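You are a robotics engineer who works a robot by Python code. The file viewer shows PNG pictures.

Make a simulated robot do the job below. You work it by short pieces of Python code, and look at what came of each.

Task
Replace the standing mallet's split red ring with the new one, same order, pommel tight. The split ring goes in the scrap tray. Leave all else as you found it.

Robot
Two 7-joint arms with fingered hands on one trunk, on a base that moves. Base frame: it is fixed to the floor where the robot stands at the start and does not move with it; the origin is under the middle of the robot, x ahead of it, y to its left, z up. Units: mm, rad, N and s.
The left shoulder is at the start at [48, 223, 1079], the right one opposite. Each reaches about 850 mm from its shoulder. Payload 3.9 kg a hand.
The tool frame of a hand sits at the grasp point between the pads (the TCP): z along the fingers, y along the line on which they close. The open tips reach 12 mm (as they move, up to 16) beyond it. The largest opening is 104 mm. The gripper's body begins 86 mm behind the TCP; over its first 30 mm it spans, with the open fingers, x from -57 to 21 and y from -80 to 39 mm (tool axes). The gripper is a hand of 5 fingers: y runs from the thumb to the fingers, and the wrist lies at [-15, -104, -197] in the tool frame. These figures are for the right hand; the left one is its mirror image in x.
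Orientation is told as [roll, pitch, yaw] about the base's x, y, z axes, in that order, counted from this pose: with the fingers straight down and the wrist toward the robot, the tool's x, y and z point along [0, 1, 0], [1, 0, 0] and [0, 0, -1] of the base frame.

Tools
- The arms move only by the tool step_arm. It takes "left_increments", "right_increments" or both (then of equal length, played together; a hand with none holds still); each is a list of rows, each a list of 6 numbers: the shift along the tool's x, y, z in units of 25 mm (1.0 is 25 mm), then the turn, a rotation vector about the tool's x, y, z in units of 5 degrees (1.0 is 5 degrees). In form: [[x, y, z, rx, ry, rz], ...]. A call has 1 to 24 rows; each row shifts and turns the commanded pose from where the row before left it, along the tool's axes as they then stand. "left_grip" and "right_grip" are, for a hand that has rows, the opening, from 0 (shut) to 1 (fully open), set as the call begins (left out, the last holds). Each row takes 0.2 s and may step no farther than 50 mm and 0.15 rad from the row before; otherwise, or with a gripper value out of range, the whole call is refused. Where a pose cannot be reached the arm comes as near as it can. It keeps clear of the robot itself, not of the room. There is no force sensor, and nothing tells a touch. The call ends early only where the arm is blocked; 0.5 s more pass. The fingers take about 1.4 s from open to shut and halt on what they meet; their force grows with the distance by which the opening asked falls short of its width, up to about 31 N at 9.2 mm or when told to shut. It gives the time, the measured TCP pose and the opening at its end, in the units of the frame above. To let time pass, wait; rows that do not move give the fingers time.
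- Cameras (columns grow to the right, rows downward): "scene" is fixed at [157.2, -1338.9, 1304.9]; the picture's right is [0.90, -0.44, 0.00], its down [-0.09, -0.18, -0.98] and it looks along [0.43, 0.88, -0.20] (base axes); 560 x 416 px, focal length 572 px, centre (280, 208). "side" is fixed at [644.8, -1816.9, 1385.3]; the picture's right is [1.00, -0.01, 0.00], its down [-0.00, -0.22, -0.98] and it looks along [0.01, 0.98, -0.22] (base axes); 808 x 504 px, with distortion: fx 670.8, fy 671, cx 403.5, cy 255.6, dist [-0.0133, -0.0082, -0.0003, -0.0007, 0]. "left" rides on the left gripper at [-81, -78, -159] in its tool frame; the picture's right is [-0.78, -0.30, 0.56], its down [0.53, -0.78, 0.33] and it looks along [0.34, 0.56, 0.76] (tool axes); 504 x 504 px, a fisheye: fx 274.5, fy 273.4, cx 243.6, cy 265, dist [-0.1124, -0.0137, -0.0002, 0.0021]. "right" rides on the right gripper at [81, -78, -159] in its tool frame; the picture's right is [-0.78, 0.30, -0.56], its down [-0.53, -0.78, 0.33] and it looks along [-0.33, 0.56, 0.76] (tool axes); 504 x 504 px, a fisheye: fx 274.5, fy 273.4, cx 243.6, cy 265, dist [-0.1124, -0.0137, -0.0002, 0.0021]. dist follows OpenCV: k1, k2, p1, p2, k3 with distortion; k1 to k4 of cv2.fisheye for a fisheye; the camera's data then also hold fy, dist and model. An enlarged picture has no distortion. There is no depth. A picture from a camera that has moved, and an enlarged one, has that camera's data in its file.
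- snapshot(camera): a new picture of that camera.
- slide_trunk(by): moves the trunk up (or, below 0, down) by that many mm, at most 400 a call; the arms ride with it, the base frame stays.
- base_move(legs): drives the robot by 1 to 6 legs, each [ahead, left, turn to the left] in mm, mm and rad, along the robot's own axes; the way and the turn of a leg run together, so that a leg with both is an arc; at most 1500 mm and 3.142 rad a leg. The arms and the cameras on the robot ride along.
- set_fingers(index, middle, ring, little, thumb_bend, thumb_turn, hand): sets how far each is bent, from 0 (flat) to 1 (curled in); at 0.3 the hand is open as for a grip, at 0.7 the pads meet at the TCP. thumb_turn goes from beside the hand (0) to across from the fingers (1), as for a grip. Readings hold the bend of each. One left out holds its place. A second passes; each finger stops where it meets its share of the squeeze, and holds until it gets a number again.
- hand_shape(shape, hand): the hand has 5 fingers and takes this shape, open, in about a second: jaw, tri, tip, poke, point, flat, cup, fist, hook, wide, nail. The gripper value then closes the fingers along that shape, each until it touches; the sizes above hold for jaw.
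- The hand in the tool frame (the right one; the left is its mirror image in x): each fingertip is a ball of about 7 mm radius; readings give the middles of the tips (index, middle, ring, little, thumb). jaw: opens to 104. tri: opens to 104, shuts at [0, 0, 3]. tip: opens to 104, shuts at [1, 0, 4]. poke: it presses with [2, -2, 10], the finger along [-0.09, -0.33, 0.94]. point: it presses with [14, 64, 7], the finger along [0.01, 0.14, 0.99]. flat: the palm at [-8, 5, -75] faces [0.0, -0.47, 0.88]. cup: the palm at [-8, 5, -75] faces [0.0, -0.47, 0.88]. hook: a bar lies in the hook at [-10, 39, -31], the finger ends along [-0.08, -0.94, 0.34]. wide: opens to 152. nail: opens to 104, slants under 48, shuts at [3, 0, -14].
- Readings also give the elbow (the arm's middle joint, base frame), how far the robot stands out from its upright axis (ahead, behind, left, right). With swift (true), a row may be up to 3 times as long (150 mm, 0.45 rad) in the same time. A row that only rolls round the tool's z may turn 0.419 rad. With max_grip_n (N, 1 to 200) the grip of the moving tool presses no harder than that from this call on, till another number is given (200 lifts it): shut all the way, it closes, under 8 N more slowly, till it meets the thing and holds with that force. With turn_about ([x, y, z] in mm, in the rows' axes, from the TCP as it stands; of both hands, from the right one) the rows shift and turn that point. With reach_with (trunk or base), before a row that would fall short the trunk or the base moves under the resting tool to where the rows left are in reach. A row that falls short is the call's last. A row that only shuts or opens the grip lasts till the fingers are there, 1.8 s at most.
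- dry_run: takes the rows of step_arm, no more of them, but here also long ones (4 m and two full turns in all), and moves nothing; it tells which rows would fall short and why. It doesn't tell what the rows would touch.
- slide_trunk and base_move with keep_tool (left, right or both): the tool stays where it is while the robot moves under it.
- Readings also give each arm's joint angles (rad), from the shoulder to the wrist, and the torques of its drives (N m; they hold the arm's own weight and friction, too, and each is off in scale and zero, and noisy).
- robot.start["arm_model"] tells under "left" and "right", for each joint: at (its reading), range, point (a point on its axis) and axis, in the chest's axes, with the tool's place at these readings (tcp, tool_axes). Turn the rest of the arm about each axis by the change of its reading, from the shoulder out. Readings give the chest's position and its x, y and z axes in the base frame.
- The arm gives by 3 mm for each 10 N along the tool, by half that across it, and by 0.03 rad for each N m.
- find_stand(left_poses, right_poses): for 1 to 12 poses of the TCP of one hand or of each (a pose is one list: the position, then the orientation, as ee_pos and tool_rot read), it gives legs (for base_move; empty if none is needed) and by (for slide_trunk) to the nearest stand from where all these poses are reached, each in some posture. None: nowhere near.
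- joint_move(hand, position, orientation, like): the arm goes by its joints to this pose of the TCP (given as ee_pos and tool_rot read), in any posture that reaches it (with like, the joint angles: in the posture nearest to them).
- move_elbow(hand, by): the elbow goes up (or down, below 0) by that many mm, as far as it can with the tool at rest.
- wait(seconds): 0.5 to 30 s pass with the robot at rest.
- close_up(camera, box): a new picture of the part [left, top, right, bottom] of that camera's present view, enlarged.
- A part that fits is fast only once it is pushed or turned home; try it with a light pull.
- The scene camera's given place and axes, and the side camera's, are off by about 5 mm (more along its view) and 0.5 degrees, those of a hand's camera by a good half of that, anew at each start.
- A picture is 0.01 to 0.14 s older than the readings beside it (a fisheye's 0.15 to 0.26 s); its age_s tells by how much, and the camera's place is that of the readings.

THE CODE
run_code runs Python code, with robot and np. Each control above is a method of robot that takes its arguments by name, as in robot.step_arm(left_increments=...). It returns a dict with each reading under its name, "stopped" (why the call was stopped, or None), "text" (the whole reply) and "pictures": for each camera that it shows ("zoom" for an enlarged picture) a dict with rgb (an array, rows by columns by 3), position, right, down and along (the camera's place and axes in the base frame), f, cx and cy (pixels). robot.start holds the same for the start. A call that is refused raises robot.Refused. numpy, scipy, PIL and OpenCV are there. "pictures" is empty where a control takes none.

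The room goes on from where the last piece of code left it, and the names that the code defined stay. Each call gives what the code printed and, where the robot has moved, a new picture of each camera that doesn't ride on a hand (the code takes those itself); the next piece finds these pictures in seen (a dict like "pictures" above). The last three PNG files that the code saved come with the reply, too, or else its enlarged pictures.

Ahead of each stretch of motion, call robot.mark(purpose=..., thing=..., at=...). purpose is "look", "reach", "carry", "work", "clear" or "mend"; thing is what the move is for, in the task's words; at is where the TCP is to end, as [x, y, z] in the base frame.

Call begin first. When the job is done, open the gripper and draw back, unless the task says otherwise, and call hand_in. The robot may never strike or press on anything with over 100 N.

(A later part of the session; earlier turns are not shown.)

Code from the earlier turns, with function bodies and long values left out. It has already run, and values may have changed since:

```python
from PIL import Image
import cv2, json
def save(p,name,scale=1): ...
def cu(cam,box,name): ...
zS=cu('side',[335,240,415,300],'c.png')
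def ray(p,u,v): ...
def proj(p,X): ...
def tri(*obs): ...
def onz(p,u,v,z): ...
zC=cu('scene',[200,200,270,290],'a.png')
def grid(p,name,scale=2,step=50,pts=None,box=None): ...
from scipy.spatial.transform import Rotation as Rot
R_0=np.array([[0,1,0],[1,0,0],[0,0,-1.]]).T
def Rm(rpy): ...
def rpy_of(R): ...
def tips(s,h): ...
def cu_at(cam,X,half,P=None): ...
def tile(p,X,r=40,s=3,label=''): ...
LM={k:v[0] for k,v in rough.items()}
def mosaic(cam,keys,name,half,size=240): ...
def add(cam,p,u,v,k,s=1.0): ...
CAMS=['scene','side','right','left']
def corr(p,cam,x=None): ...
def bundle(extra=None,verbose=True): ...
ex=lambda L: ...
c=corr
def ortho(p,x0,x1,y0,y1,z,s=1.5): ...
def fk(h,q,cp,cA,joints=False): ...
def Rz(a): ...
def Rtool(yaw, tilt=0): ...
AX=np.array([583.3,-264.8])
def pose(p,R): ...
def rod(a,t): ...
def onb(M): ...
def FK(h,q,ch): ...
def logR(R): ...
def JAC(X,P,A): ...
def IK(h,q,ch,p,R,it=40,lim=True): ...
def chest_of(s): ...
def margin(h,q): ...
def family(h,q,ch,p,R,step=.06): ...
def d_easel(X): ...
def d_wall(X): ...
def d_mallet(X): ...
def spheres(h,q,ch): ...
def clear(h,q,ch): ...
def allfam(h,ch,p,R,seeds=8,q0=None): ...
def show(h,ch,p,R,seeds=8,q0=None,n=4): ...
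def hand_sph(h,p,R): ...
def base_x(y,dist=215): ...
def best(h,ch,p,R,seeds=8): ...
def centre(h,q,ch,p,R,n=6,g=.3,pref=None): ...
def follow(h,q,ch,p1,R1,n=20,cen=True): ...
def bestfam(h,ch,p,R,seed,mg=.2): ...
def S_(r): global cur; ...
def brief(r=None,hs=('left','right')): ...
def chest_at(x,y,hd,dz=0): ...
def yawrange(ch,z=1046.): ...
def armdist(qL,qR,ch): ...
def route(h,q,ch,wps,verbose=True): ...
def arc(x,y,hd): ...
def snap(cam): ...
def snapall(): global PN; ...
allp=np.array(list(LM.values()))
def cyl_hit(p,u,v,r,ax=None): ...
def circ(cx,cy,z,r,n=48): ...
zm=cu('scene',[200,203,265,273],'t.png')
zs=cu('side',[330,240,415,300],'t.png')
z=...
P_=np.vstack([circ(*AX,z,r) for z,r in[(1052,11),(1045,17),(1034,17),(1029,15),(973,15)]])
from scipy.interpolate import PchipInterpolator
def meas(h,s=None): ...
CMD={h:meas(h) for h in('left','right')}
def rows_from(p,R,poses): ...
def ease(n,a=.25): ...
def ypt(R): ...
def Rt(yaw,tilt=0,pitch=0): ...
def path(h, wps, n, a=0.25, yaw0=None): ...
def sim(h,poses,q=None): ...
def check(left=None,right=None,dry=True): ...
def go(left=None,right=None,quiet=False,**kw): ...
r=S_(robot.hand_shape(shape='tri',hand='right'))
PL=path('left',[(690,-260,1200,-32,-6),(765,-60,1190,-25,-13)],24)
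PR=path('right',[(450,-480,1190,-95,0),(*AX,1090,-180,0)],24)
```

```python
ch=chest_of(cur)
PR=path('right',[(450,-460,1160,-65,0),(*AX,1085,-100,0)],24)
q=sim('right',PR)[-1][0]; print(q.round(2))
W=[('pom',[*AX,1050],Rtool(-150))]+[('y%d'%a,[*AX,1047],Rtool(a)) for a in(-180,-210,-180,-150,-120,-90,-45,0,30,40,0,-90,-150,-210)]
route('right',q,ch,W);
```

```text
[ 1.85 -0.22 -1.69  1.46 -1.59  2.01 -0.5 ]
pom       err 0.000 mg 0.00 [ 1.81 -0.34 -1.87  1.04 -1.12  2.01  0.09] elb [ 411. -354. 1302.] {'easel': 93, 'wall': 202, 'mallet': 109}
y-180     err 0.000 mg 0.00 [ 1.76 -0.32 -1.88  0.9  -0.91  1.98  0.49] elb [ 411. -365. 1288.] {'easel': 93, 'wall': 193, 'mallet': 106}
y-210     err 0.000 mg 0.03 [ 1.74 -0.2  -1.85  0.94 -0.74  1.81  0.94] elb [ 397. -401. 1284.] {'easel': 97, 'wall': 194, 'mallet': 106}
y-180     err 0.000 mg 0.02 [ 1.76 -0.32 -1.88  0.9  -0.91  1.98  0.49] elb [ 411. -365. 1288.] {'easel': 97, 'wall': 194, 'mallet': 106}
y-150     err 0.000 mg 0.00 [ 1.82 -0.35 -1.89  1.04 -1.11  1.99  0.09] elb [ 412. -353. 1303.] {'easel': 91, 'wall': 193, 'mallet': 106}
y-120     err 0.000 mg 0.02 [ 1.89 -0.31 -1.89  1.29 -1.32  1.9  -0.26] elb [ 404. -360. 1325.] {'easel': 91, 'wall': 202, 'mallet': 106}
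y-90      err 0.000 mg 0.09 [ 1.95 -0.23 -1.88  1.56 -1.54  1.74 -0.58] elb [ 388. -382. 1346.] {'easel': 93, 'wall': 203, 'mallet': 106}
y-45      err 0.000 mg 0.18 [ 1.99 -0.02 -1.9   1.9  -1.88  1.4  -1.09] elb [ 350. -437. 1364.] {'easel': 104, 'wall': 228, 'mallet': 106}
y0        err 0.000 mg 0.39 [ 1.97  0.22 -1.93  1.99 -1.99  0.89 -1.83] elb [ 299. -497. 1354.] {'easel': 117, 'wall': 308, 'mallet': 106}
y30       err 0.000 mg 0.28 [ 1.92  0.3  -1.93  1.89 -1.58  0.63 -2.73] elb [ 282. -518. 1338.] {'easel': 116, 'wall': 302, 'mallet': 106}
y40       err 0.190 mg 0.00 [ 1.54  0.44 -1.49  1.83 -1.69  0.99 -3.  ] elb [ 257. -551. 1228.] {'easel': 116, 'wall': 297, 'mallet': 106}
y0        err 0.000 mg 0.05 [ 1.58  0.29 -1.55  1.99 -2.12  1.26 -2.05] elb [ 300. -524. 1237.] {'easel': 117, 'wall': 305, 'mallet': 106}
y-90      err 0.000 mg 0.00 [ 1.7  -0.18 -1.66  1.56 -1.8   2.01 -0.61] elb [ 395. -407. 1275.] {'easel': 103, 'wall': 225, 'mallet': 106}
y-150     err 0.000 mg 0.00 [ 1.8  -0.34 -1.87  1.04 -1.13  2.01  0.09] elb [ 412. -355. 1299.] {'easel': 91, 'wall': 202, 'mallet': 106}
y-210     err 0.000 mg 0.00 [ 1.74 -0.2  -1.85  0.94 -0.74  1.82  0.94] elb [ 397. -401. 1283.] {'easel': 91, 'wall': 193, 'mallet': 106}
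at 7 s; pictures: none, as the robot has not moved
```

```python
PL=path('left',[(690,-260,1200,-32,-6),(765,-75,1190,-25,-13)],20)
PR=path('right',[(450,-460,1160,-65,0),(*AX,1075,-110,0)],20)
check(PL,PR,False)
robot.mark(purpose='reach',thing='pommel of the standing mallet',at=[583,-265,1047])
go(PL,PR,right_grip=0.5)
print(cur['right_fingertips'],cur['chest position'])
snapall()
z=cu_at('right',[*AX,1050],60,PN); zm=cu('scene',[190,170,280,260],'t.png'); zs=cu('side',[330,215,415,285],'t.png')
P_=np.vstack([circ(*AX,z_,r_) for z_,r_ in[(1053.5,11.5),(1047,17),(1034.5,17)]]+[tips(cur,'right')])
grid(z,'a.png',2,0,proj(c(z,'right'),P_)); grid(zm,'b.png',2,0,proj(c(zm,'scene'),P_)); grid(zs,'c.png',1.5,0,proj(c(zs,'side'),P_))
```

```text
left err 0.000 mg 0.22 [ 1.47  1.45 -0.94  2.14  1.43 -1.48  1.01] elb [ 645.  289. 1243.] {'easel': 66, 'wall': 78, 'mallet': 232} step 23.1 mm 0.024 rad
right err 0.000 mg 0.00 [ 1.85 -0.25 -1.74  1.38 -1.49  2.01 -0.38] elb [ 399. -379. 1318.] {'easel': 108, 'wall': 207, 'mallet': 133} step 29.3 mm 0.091 rad
arm distance 69
left at [ 763.2  -73.7 1192.6] [-25.2 -12.9  -0.1] off [-1.8  1.3  2.6] [ 0.02 -0.07 -0.15] w 103.6 elb [645.4, 288.3, 1243.3] q [1.47, 1.44, -0.92, 2.143, 1.431, -1.499, 1.019]
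right at [ 583.9 -264.1 1075.7] [-1.104e+02 -1.000e-01 -1.000e-01] off [0.6 0.7 0.7] [-0.07  0.15 -0.35] w 51.5 elb [397.0, -373.6, 1329.5] q [1.887, -0.253, -1.772, 1.381, -1.447, 1.97, -0.379]
[[9.2, 33.3, 3.4], [-9.5, 32.3, 3.8], [-25.4, -7.7, -55.4], [-36.3, -8.0, -61.9], [-0.2, -34.3, 3.5]] [219.6, -62.6, 1237.2]
at 12 s; pictures: scene, side, a.png, b.png, c.png
```

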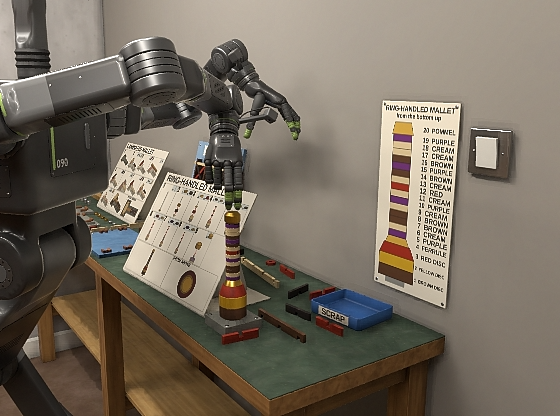

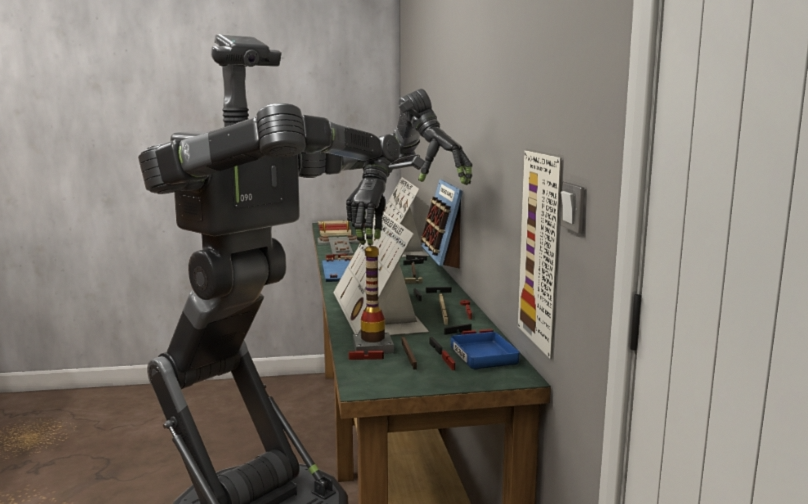

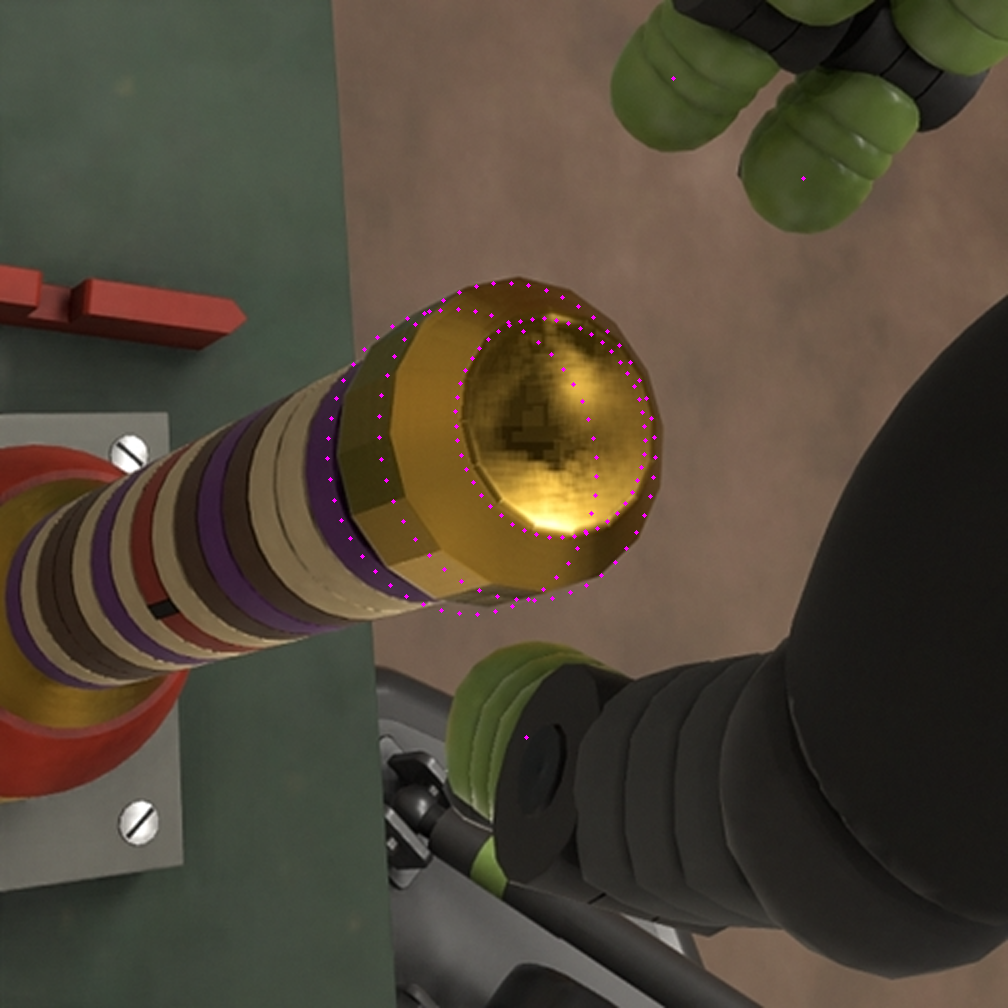

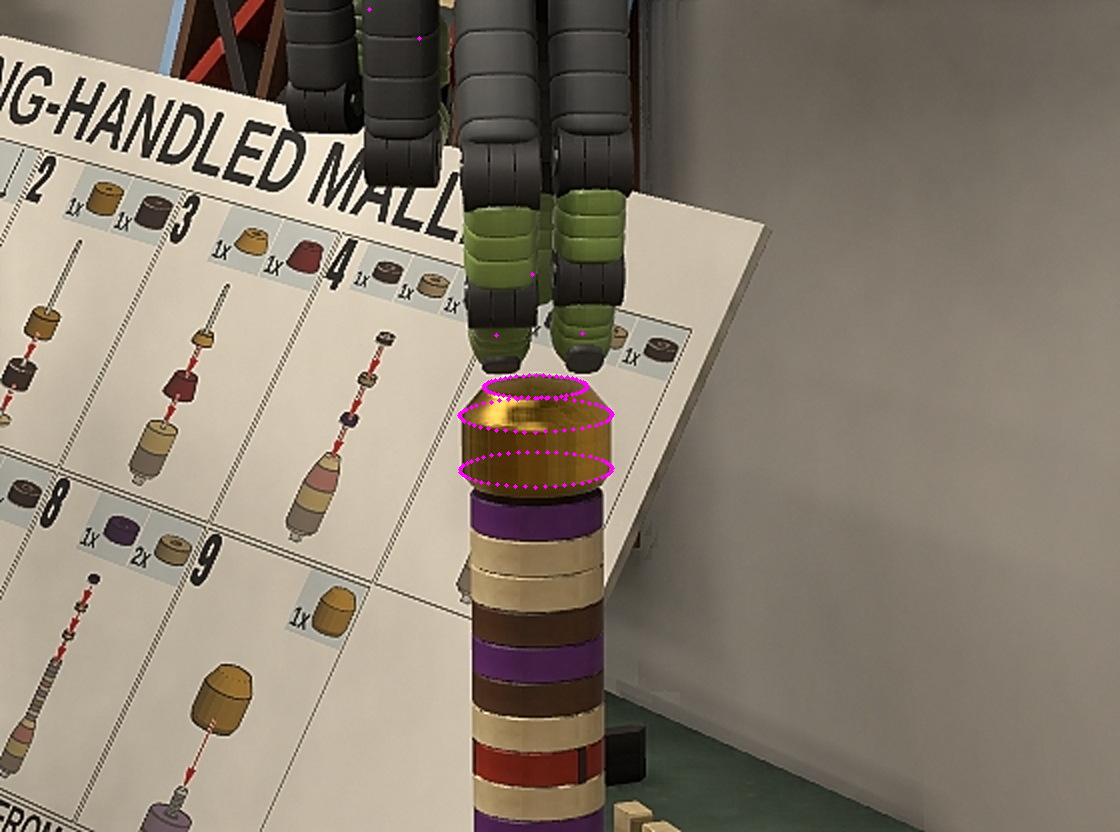

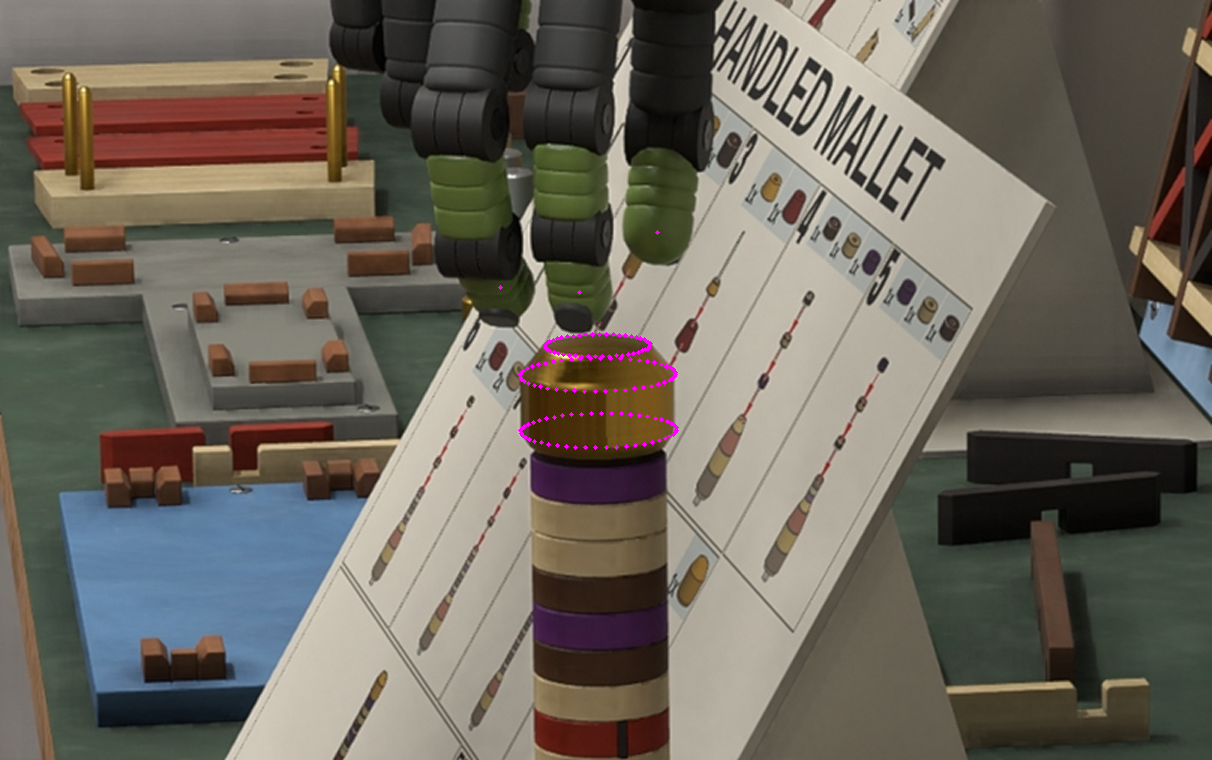

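```python
CMD['left']=meas('left')
def hold(h,n=1): return [CMD[h]]*n
def rebase(h,k=1.0):
    p,R=meas(h); p0,R0_=CMD[h]; CMD[h]=(p0+k*(p-p0),Rot.from_rotvec(k*logR(R@R0_.T)).as_matrix()@R0_)
rebase('right',.7)
PR=path('right',[(*AX,1044,-125,0)],6)
go(None,PR)
robot.mark(purpose='work',thing='pommel: unscrew',at=[583,-265,1044])
go(None,hold('right'),right_grip=0)
print(cur['right_fingertips'],cur['right_joint torques'])
def look3(X,extra=None,hand='right',half=50,P_=None):
    snapall(); global zh,zm,zs
    zh=cu_at(hand,X,half,PN); zm=cu_at('scene',X,35,PN); zs=cu_at('side',X,32,PN)
    for z,cam,fn,s in((zh,hand,'a.png',2),(zm,'scene','b.png',2),(zs,'side','c.png',1.5)):
        grid(z,fn,s,0,None if P_ is None else proj(c(z,cam),P_))
look3([*AX,1040],P_=tips(cur,'right'))
```

```text
right at [ 584.9 -264.5 1044.8] [-1.248e+02  1.000e-01  0.000e+00] off [1.6 0.3 0.8] [-0.07 -0.09  0.15] w 51.5 elb [405.5, -375.2, 1296.4] q [1.778, -0.284, -1.787, 1.264, -1.412, 2.009, -0.182]
right at [ 584.8 -264.7 1044.6] [-1.247e+02  1.000e-01  0.000e+00] off [1.5 0.1 0.6] [-0.07 -0.09  0.27] w 24.1 elb [405.5, -375.2, 1296.4] q [1.778, -0.284, -1.787, 1.264, -1.414, 2.007, -0.182]
[[10.0, 17.3, 3.7], [-8.4, 18.7, 2.2], [-25.7, -8.0, -57.8], [-35.5, -7.7, -64.5], [-0.2, -21.9, 3.6]] [15.49, 1.83, 5.77, -1.64, -0.18, 0.72, 0.01]
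at 15 s; pictures: scene, side, a.png, b.png, c.png
```

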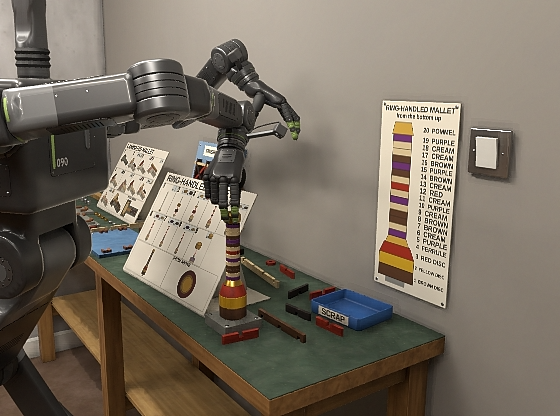

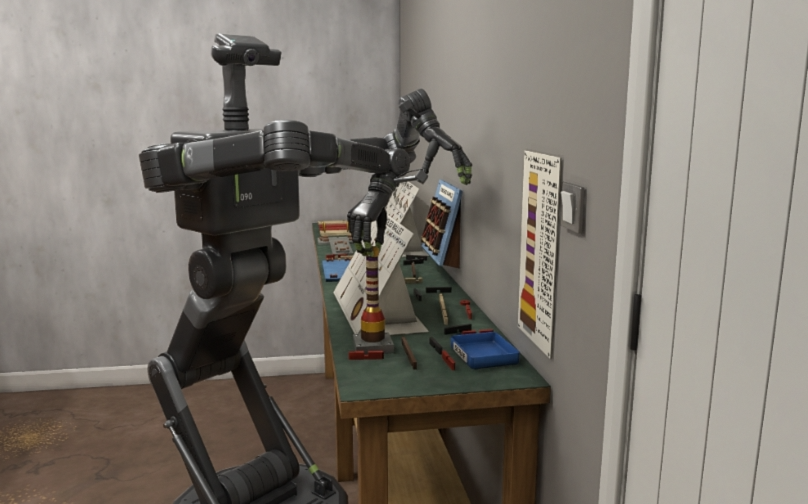

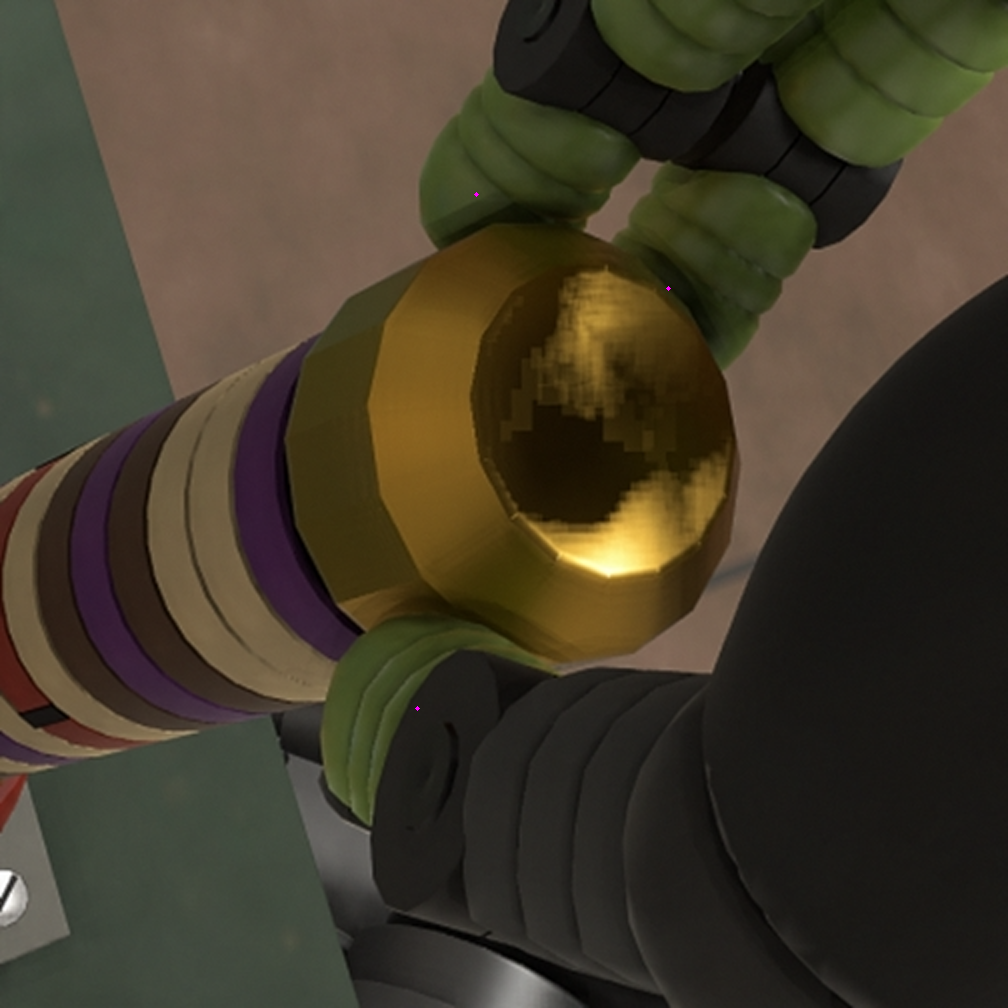

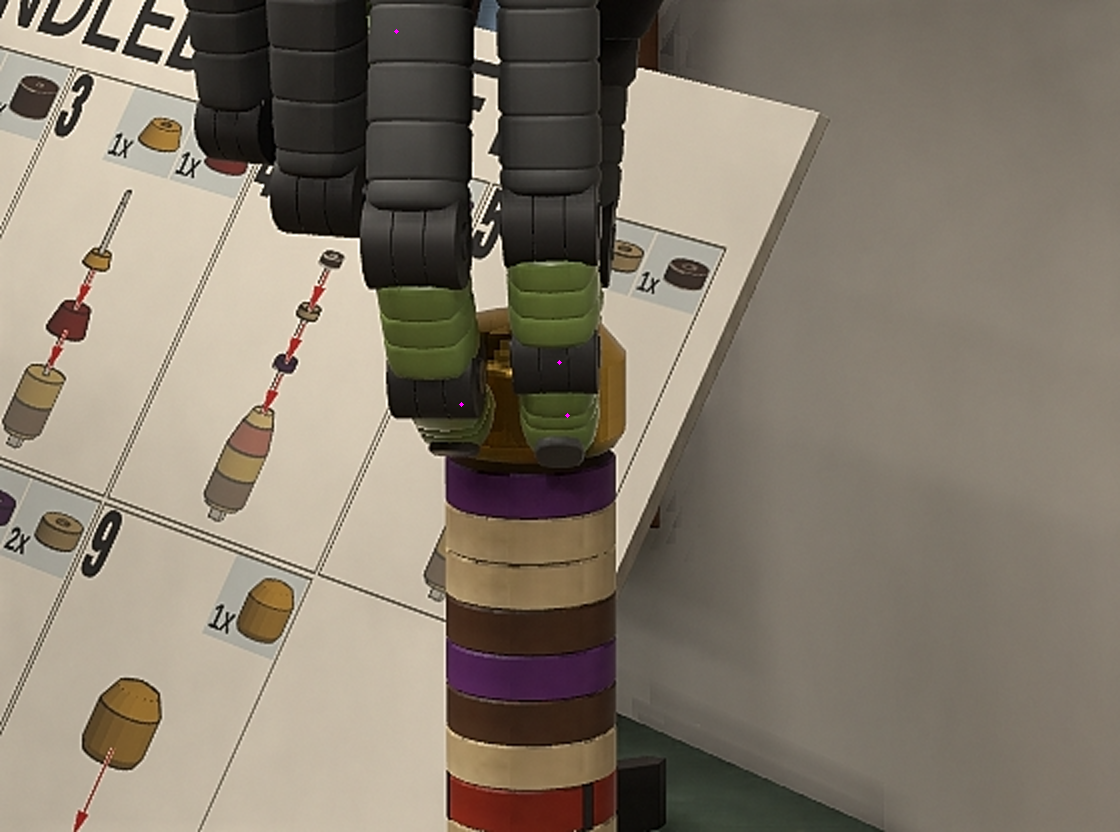

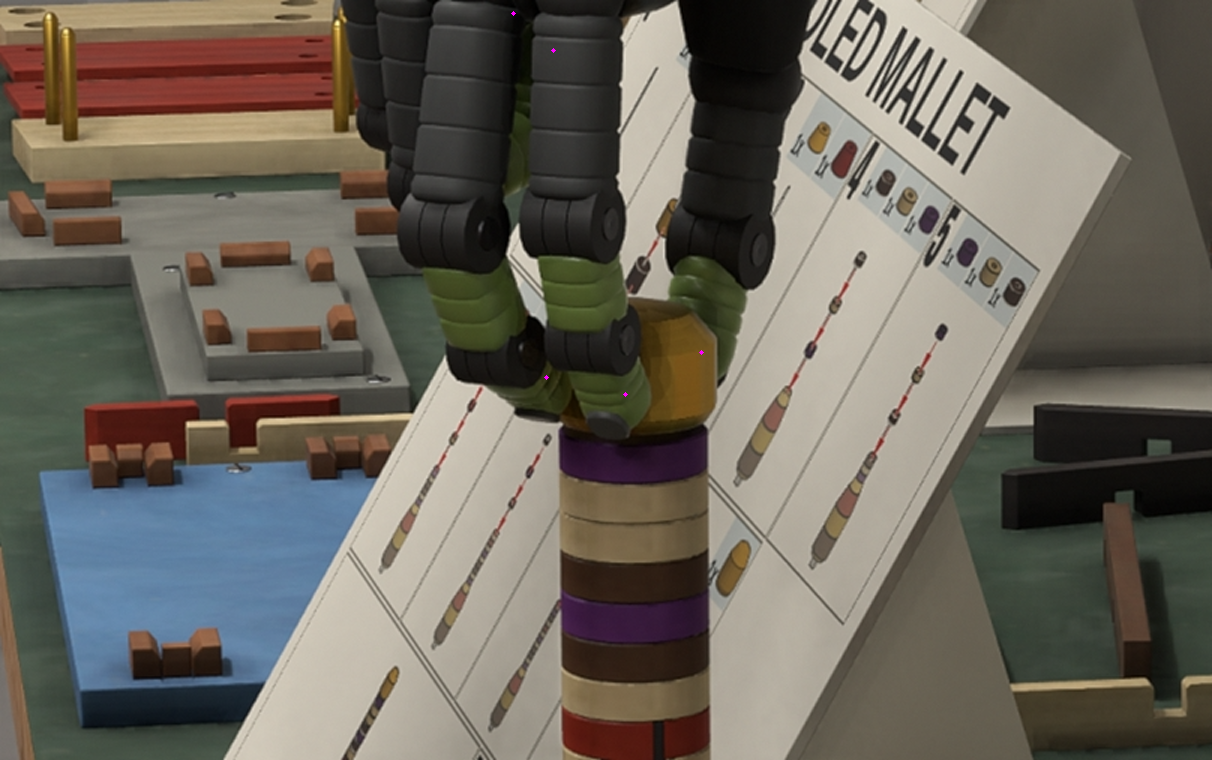

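```python
def roll(h,deg,n,dz=0,d=(0,0,0),a=.3):
    p,R=CMD[h]; out=[]
    if dz or any(d): p=p+np.array(d)+[0,0,dz]; out.append((p,R))
    for f in ease(n,a): out.append((p,R@Rot.from_euler('z',-deg*f,degrees=True).as_matrix()))
    return out
zm0,zs0,zh0=zm,zs,zh
PR=roll('right',150,14,dz=.3,d=(-.8,0,0))
check(None,PR)
go(None,PR)
print(cur['right_fingertips'],cur['right_joint torques'])
look3([*AX,1040])
```

```text
right err 0.000 mg 0.00 [ 1.86  0.33 -1.87  1.92 -1.73  0.7  -2.56] elb [ 280. -521. 1323.] {'easel': 91, 'wall': 202, 'mallet': 103} step 0.9 mm 0.238 rad
arm distance 103
every row is in reach
right fingertips at the last pose, as now bent (base frame): [[595.0, -248.0, 1041.0], [602.0, -264.0, 1042.0], [586.0, -290.0, 1103.0], [591.0, -300.0, 1110.0], [563.0, -274.0, 1042.0]]
right at [ 582.4 -264.2 1044.8] [25.4 -0.4 -0.2] off [-0.1  0.6  0.5] [-0.27 -0.38  0.44] w 20.7 elb [276.0, -532.4, 1291.3] q [1.772, 0.353, -1.756, 1.925, -1.772, 0.815, -2.59]
[[10.0, 17.3, 3.7], [-9.1, 17.9, 3.0], [-24.4, -3.2, -65.9], [-36.4, -5.0, -71.1], [1.0, -21.4, 2.4]] [14.55, 0.86, 7.53, -0.76, -0.23, -0.56, 0.02]
at 19 s; pictures: scene, side, a.png, b.png, c.png
```

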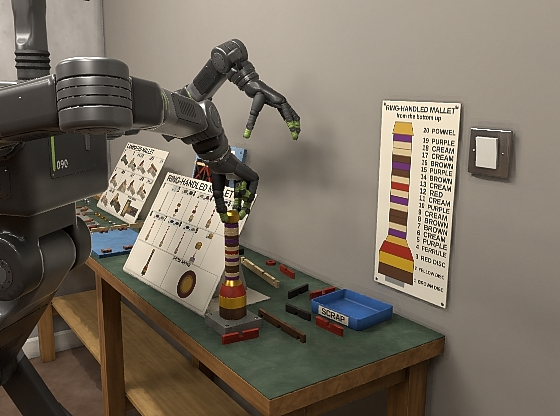

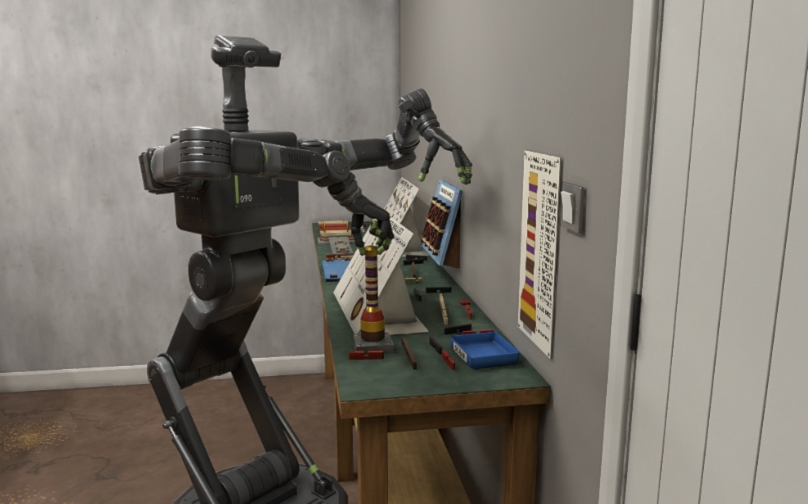

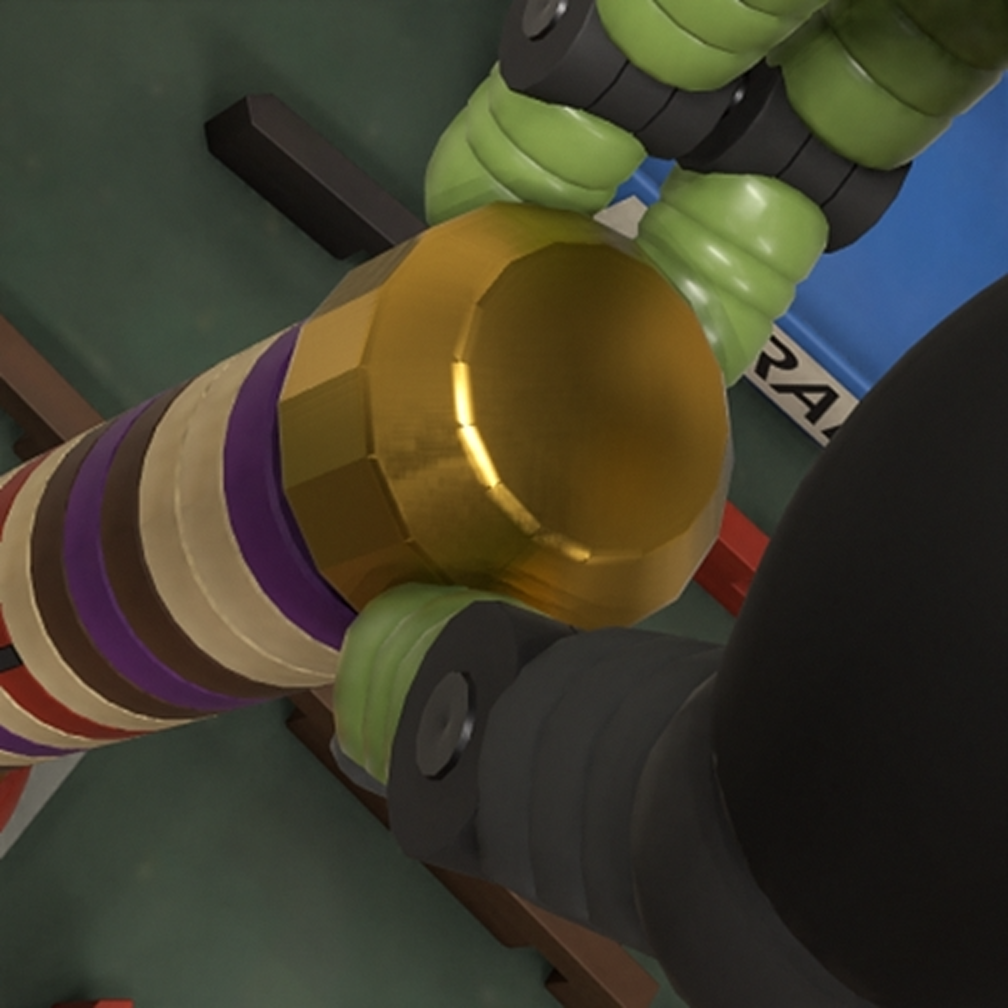

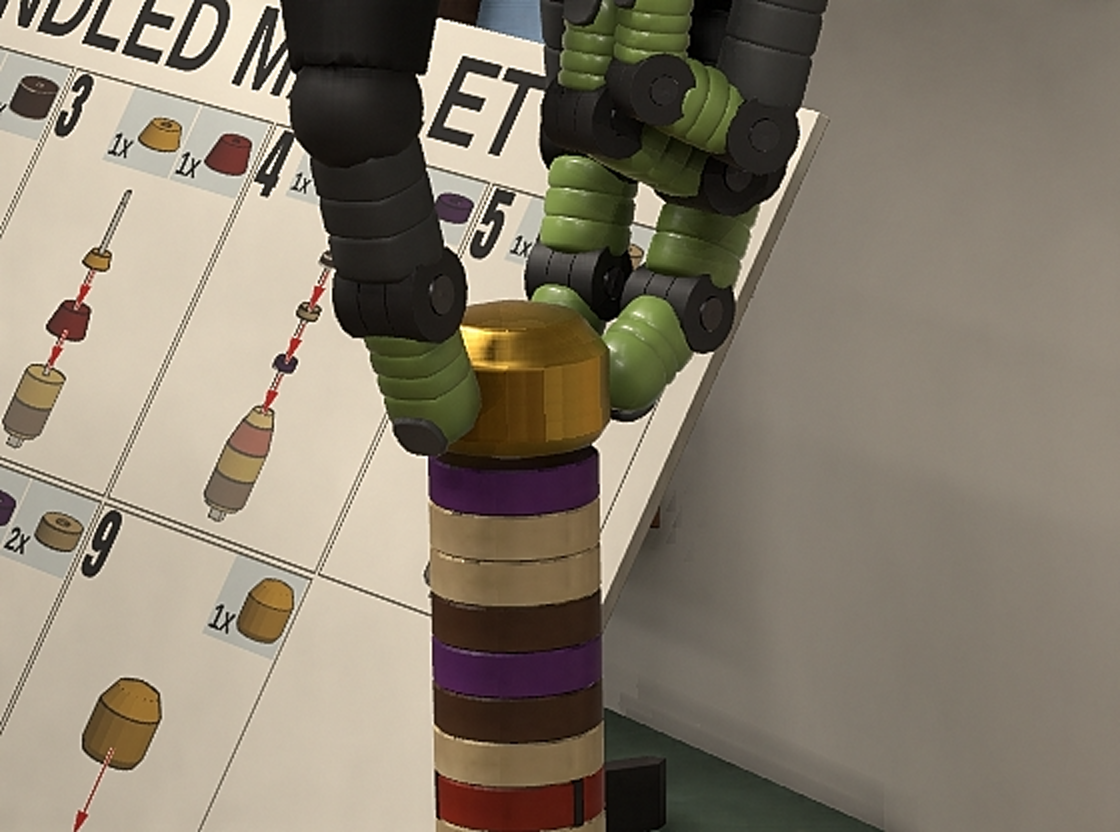

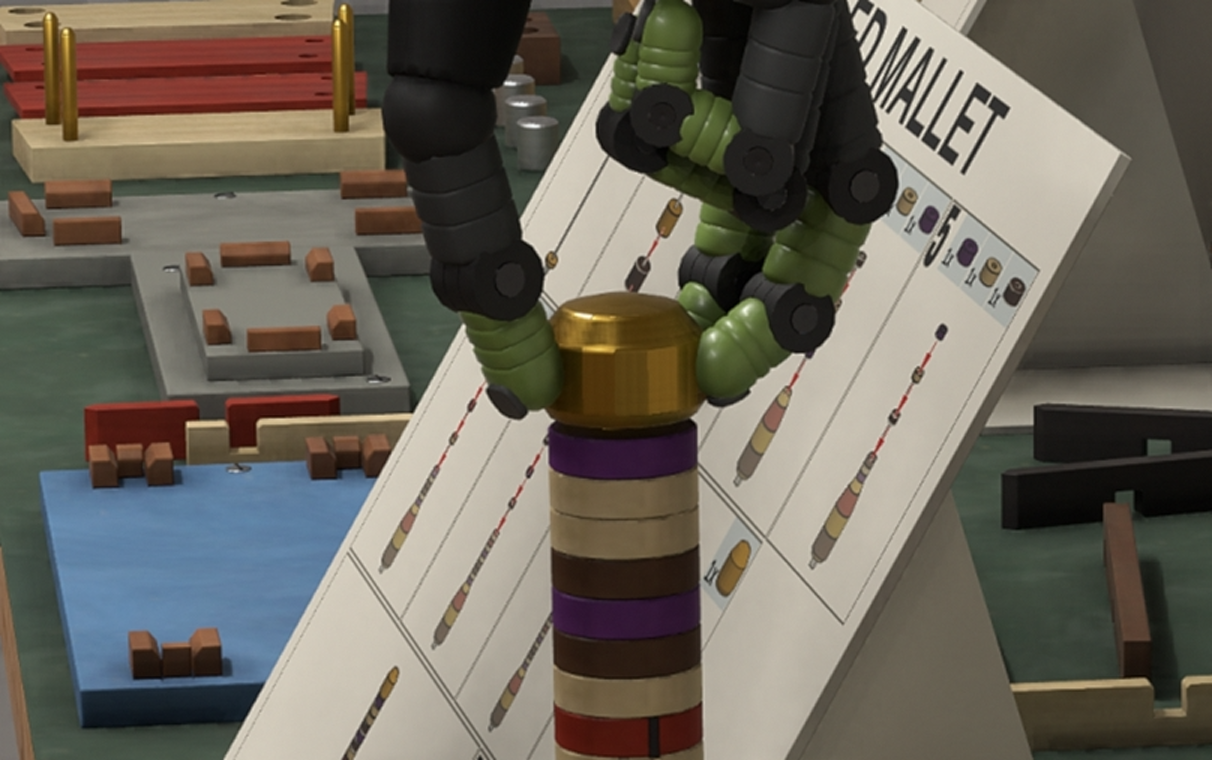

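```python
def samp(p,X):
    uv=np.atleast_2d(proj(p,X)).astype(np.float32)
    return cv2.remap(p['rgb'].astype(np.float32),uv[:,0:1],uv[:,1:2],cv2.INTER_LINEAR)[:,0]
def rect(p,cam,z0,z1,half=25,s=10,ax=None):
    q=c(p,cam); ax=AX if ax is None else np.array(ax); d=ax-q['position'][:2]; d/=np.linalg.norm(d); rt=np.array([d[1],-d[0]])
    us=np.arange(-half,half,1/s)+.5/s; zs_=np.arange(z1,z0,-1/s)-.5/s
    U,Zz=np.meshgrid(us,zs_); X=np.c_[ax[0]+U.ravel()*rt[0],ax[1]+U.ravel()*rt[1],Zz.ravel()]
    uv=proj(q,X).reshape(*U.shape,2).astype(np.float32)
    return cv2.remap(p['rgb'],uv[...,0],uv[...,1],cv2.INTER_CUBIC),us,zs_,rt
def rect_img(p,cam,z0,z1,half=25,s=10,ax=None,lines=True):
    im,us,zs_,rt=rect(p,cam,z0,z1,half,s,ax); im=im.copy()
    if lines:
        for z in range(int(np.ceil(z0/5))*5,int(z1),5):
            y=int((z1-z)*s); cv2.line(im,(0,y),(14,y),(0,255,255),1); cv2.line(im,(im.shape[1]//2-3,y),(im.shape[1]//2+3,y),(0,255,255),1); cv2.putText(im,str(z),(16,y+4),0,.4,(0,255,255),1)
        for u in range(-int(half//5)*5,int(half)+1,5): cv2.line(im,(int((u+half)*s),0),(int((u+half)*s),10),(0,255,255),1)
    return im
def centre_of(p,cam,zlo,zhi,r=15,ax=None):
    im,us,zs_,rt=rect(p,cam,zlo,zhi,r+7,10,ax); g=np.linalg.norm(np.gradient(im.astype(float),axis=1),axis=2).mean(0)
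    g=np.convolve(g,np.ones(3)/3,'same'); cs=np.arange(-5,5,.05); b=max(((np.interp(x-rr,us,g)+np.interp(x+rr,us,g)),x,rr) for x in cs for rr in np.arange(r-.6,r+.61,.1))
    return b[1],b[2],rt
def axis_of(zm,zs,zlo,zhi,r=15,ax=None):
    ax=AX if ax is None else np.array(ax)
    a=centre_of(zm,'scene',zlo,zhi,r,ax); b=centre_of(zs,'side',zlo,zhi,r,ax)
    return (ax+np.linalg.solve([a[2],b[2]],[a[0],b[0]])).round(2),round(a[1],1),round(b[1],1)
print('start',axis_of(zC,zS,1000,1022),axis_of(zC,zS,945,970)); print('grip',axis_of(zm0,zs0,1000,1022)); print('now',axis_of(zm,zs,1000,1022))
ims=[rect_img(p,'side',1005,1062,22,8,axis_of(a,p,1005,1025)[0]) for a,p in((zC,zS),(zm0,zs0),(zm,zs))]
ims2=[rect_img(a,'scene',1005,1062,22,8,axis_of(a,p,1005,1025)[0]) for a,p in((zC,zS),(zm0,zs0),(zm,zs))]
Image.fromarray(np.vstack([np.hstack(ims),np.hstack(ims2)])).save('a.png')
```

```text
start (array([ 583.18, -265.51]), np.float64(14.9), np.float64(14.9)) (array([ 583.17, -265.27]), np.float64(14.9), np.float64(14.9))
grip (array([ 583.87, -265.39]), np.float64(14.9), np.float64(14.9))
now (array([ 581.88, -263.09]), np.float64(14.9), np.float64(14.9))
at 19 s; pictures: a.png
```

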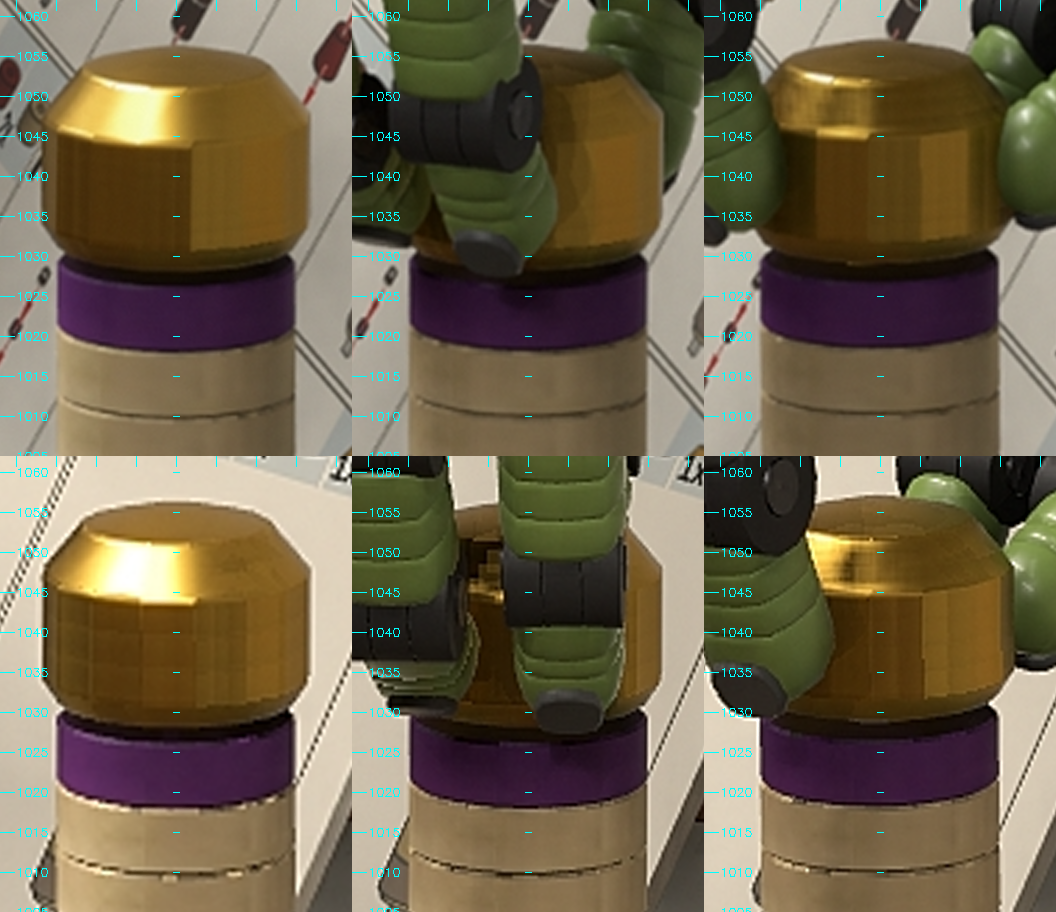

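```python
print(CMD['right'][0])
for a in(180,205,235,265):
    ps=roll('right',-a,14); ps2=[(ps[-1][0],ps[-1][1]@Rot.from_euler('z',-a*f,degrees=True).as_matrix()) for f in np.linspace(0,1,11)[1:]]
    print(a,robot.dry_run(right_increments=rows_from(*CMD['right'],ps+ps2))['text'][:300])
```

```text
[ 582.5 -264.8 1044.3]
180 every row is in reach
right fingertips at the last pose, as now bent (base frame): [[595.0, -248.0, 1041.0], [602.0, -265.0, 1042.0], [590.0, -289.0, 1111.0], [594.0, -300.0, 1116.0], [563.0, -272.0, 1042.0]]
205 every row is in reach
right fingertips at the last pose, as now bent (base frame): [[595.0, -248.0, 1041.0], [602.0, -265.0, 1042.0], [590.0, -289.0, 1111.0], [594.0, -300.0, 1116.0], [563.0, -272.0, 1042.0]]
235 every row is in reach
right fingertips at the last pose, as now bent (base frame): [[595.0, -248.0, 1041.0], [602.0, -265.0, 1042.0], [590.0, -289.0, 1111.0], [594.0, -300.0, 1116.0], [563.0, -272.0, 1042.0]]
265 every row is in reach
right fingertips at the last pose, as now bent (base frame): [[595.0, -248.0, 1041.0], [602.0, -265.0, 1042.0], [590.0, -289.0, 1111.0], [594.0, -300.0, 1116.0], [563.0, -272.0, 1042.0]]
at 19 s; pictures: scene, side
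```

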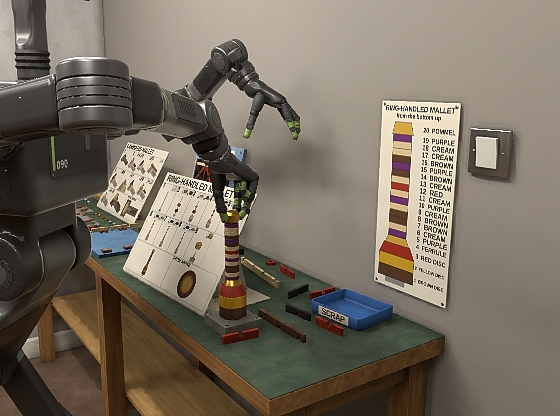

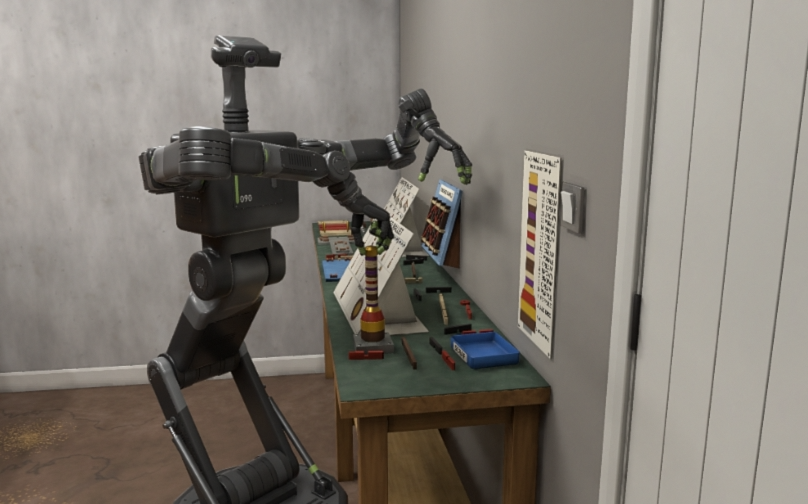

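```python
def back(deg,z,ctr=(583.0,-265.2),grip=.5,n=15):
    p,R=CMD['right']; p1=np.array([*ctr,z])
    ps=[(p,R),(p1,R)]+[(p1,R@Rot.from_euler('z',-deg*f,degrees=True).as_matrix()) for f in ease(n,.3)]
    return go(None,ps,right_grip=grip)
def fx(X=None,h1=35,h2=32):
    global zm,zs
    X=[*AX,1040] if X is None else X
    zm=cu_at('scene',X,h1); zs=cu_at('side',X,h2); return zm,zs
HIST=[(zC,zS),(zm,zs)]
def hist(n=3,z0=1010,z1=1070):
    H=HIST[-n:]; ax=[axis_of(a,p,1005,1025)[0] for a,p in H]; print(ax)
    Image.fromarray(np.vstack([np.hstack([rect_img(p,'side',z0,z1,22,8,x) for (a,p),x in zip(H,ax)]),np.hstack([rect_img(a,'scene',z0,z1,22,8,x) for (a,p),x in zip(H,ax)])])).save('a.png')
robot.mark(purpose='work',thing='pommel: unscrew',at=[583,-265,1046])
back(-240,1044.8)
HIST.append(fx()); print('free axis',axis_of(zm,zs,1005,1025))
r=go(None,hold('right'),right_grip=0)
print('gripped axis',axis_of(*fx(),1005,1025))
if not r['stopped']:
    go(None,roll('right',240,22,a=.2)); HIST.append(fx()); hist()
print(cur['right_fingertips'])
```

```text
right at [ 584.2 -264.3 1045.3] [ 1.454e+02 -1.000e-01 -1.000e-01] off [1.2 0.9 0.5] [0.08 0.01 0.36] w 52.5 elb [389.8, -415.7, 1259.4] q [1.669, -0.145, -1.698, 0.979, -0.859, 1.834, 1.072]
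free axis (array([ 583.07, -265.25]), np.float64(15.0), np.float64(14.9))
right at [ 584.2 -264.2 1045. ] [145.4   0.   -0.2] off [1.2 1.  0.2] [0.1  0.14 0.36] w 22.8 elb [391.0, -416.3, 1262.0] q [1.667, -0.147, -1.698, 0.977, -0.857, 1.836, 1.073]
gripped axis (array([ 582.75, -264.71]), np.float64(14.9), np.float64(14.9))
right at [ 583.3 -264.  1046.5] [25.2 -0.2 -0.2] off [0.3 1.2 1.7] [-0.11 -0.3   0.15] w 20.9 elb [275.4, -530.5, 1290.9] q [1.763, 0.353, -1.745, 1.922, -1.777, 0.827, -2.588]
[array([ 581.78, -263.07]), array([ 583.07, -265.25]), array([ 582.29, -263.4 ])]
[[9.7, 18.1, 3.7], [-6.0, 18.2, 3.4], [-25.1, -4.4, -64.1], [-36.6, -6.3, -70.0], [1.9, -20.3, 3.0]]
at 31 s; pictures: scene, side, a.png
```

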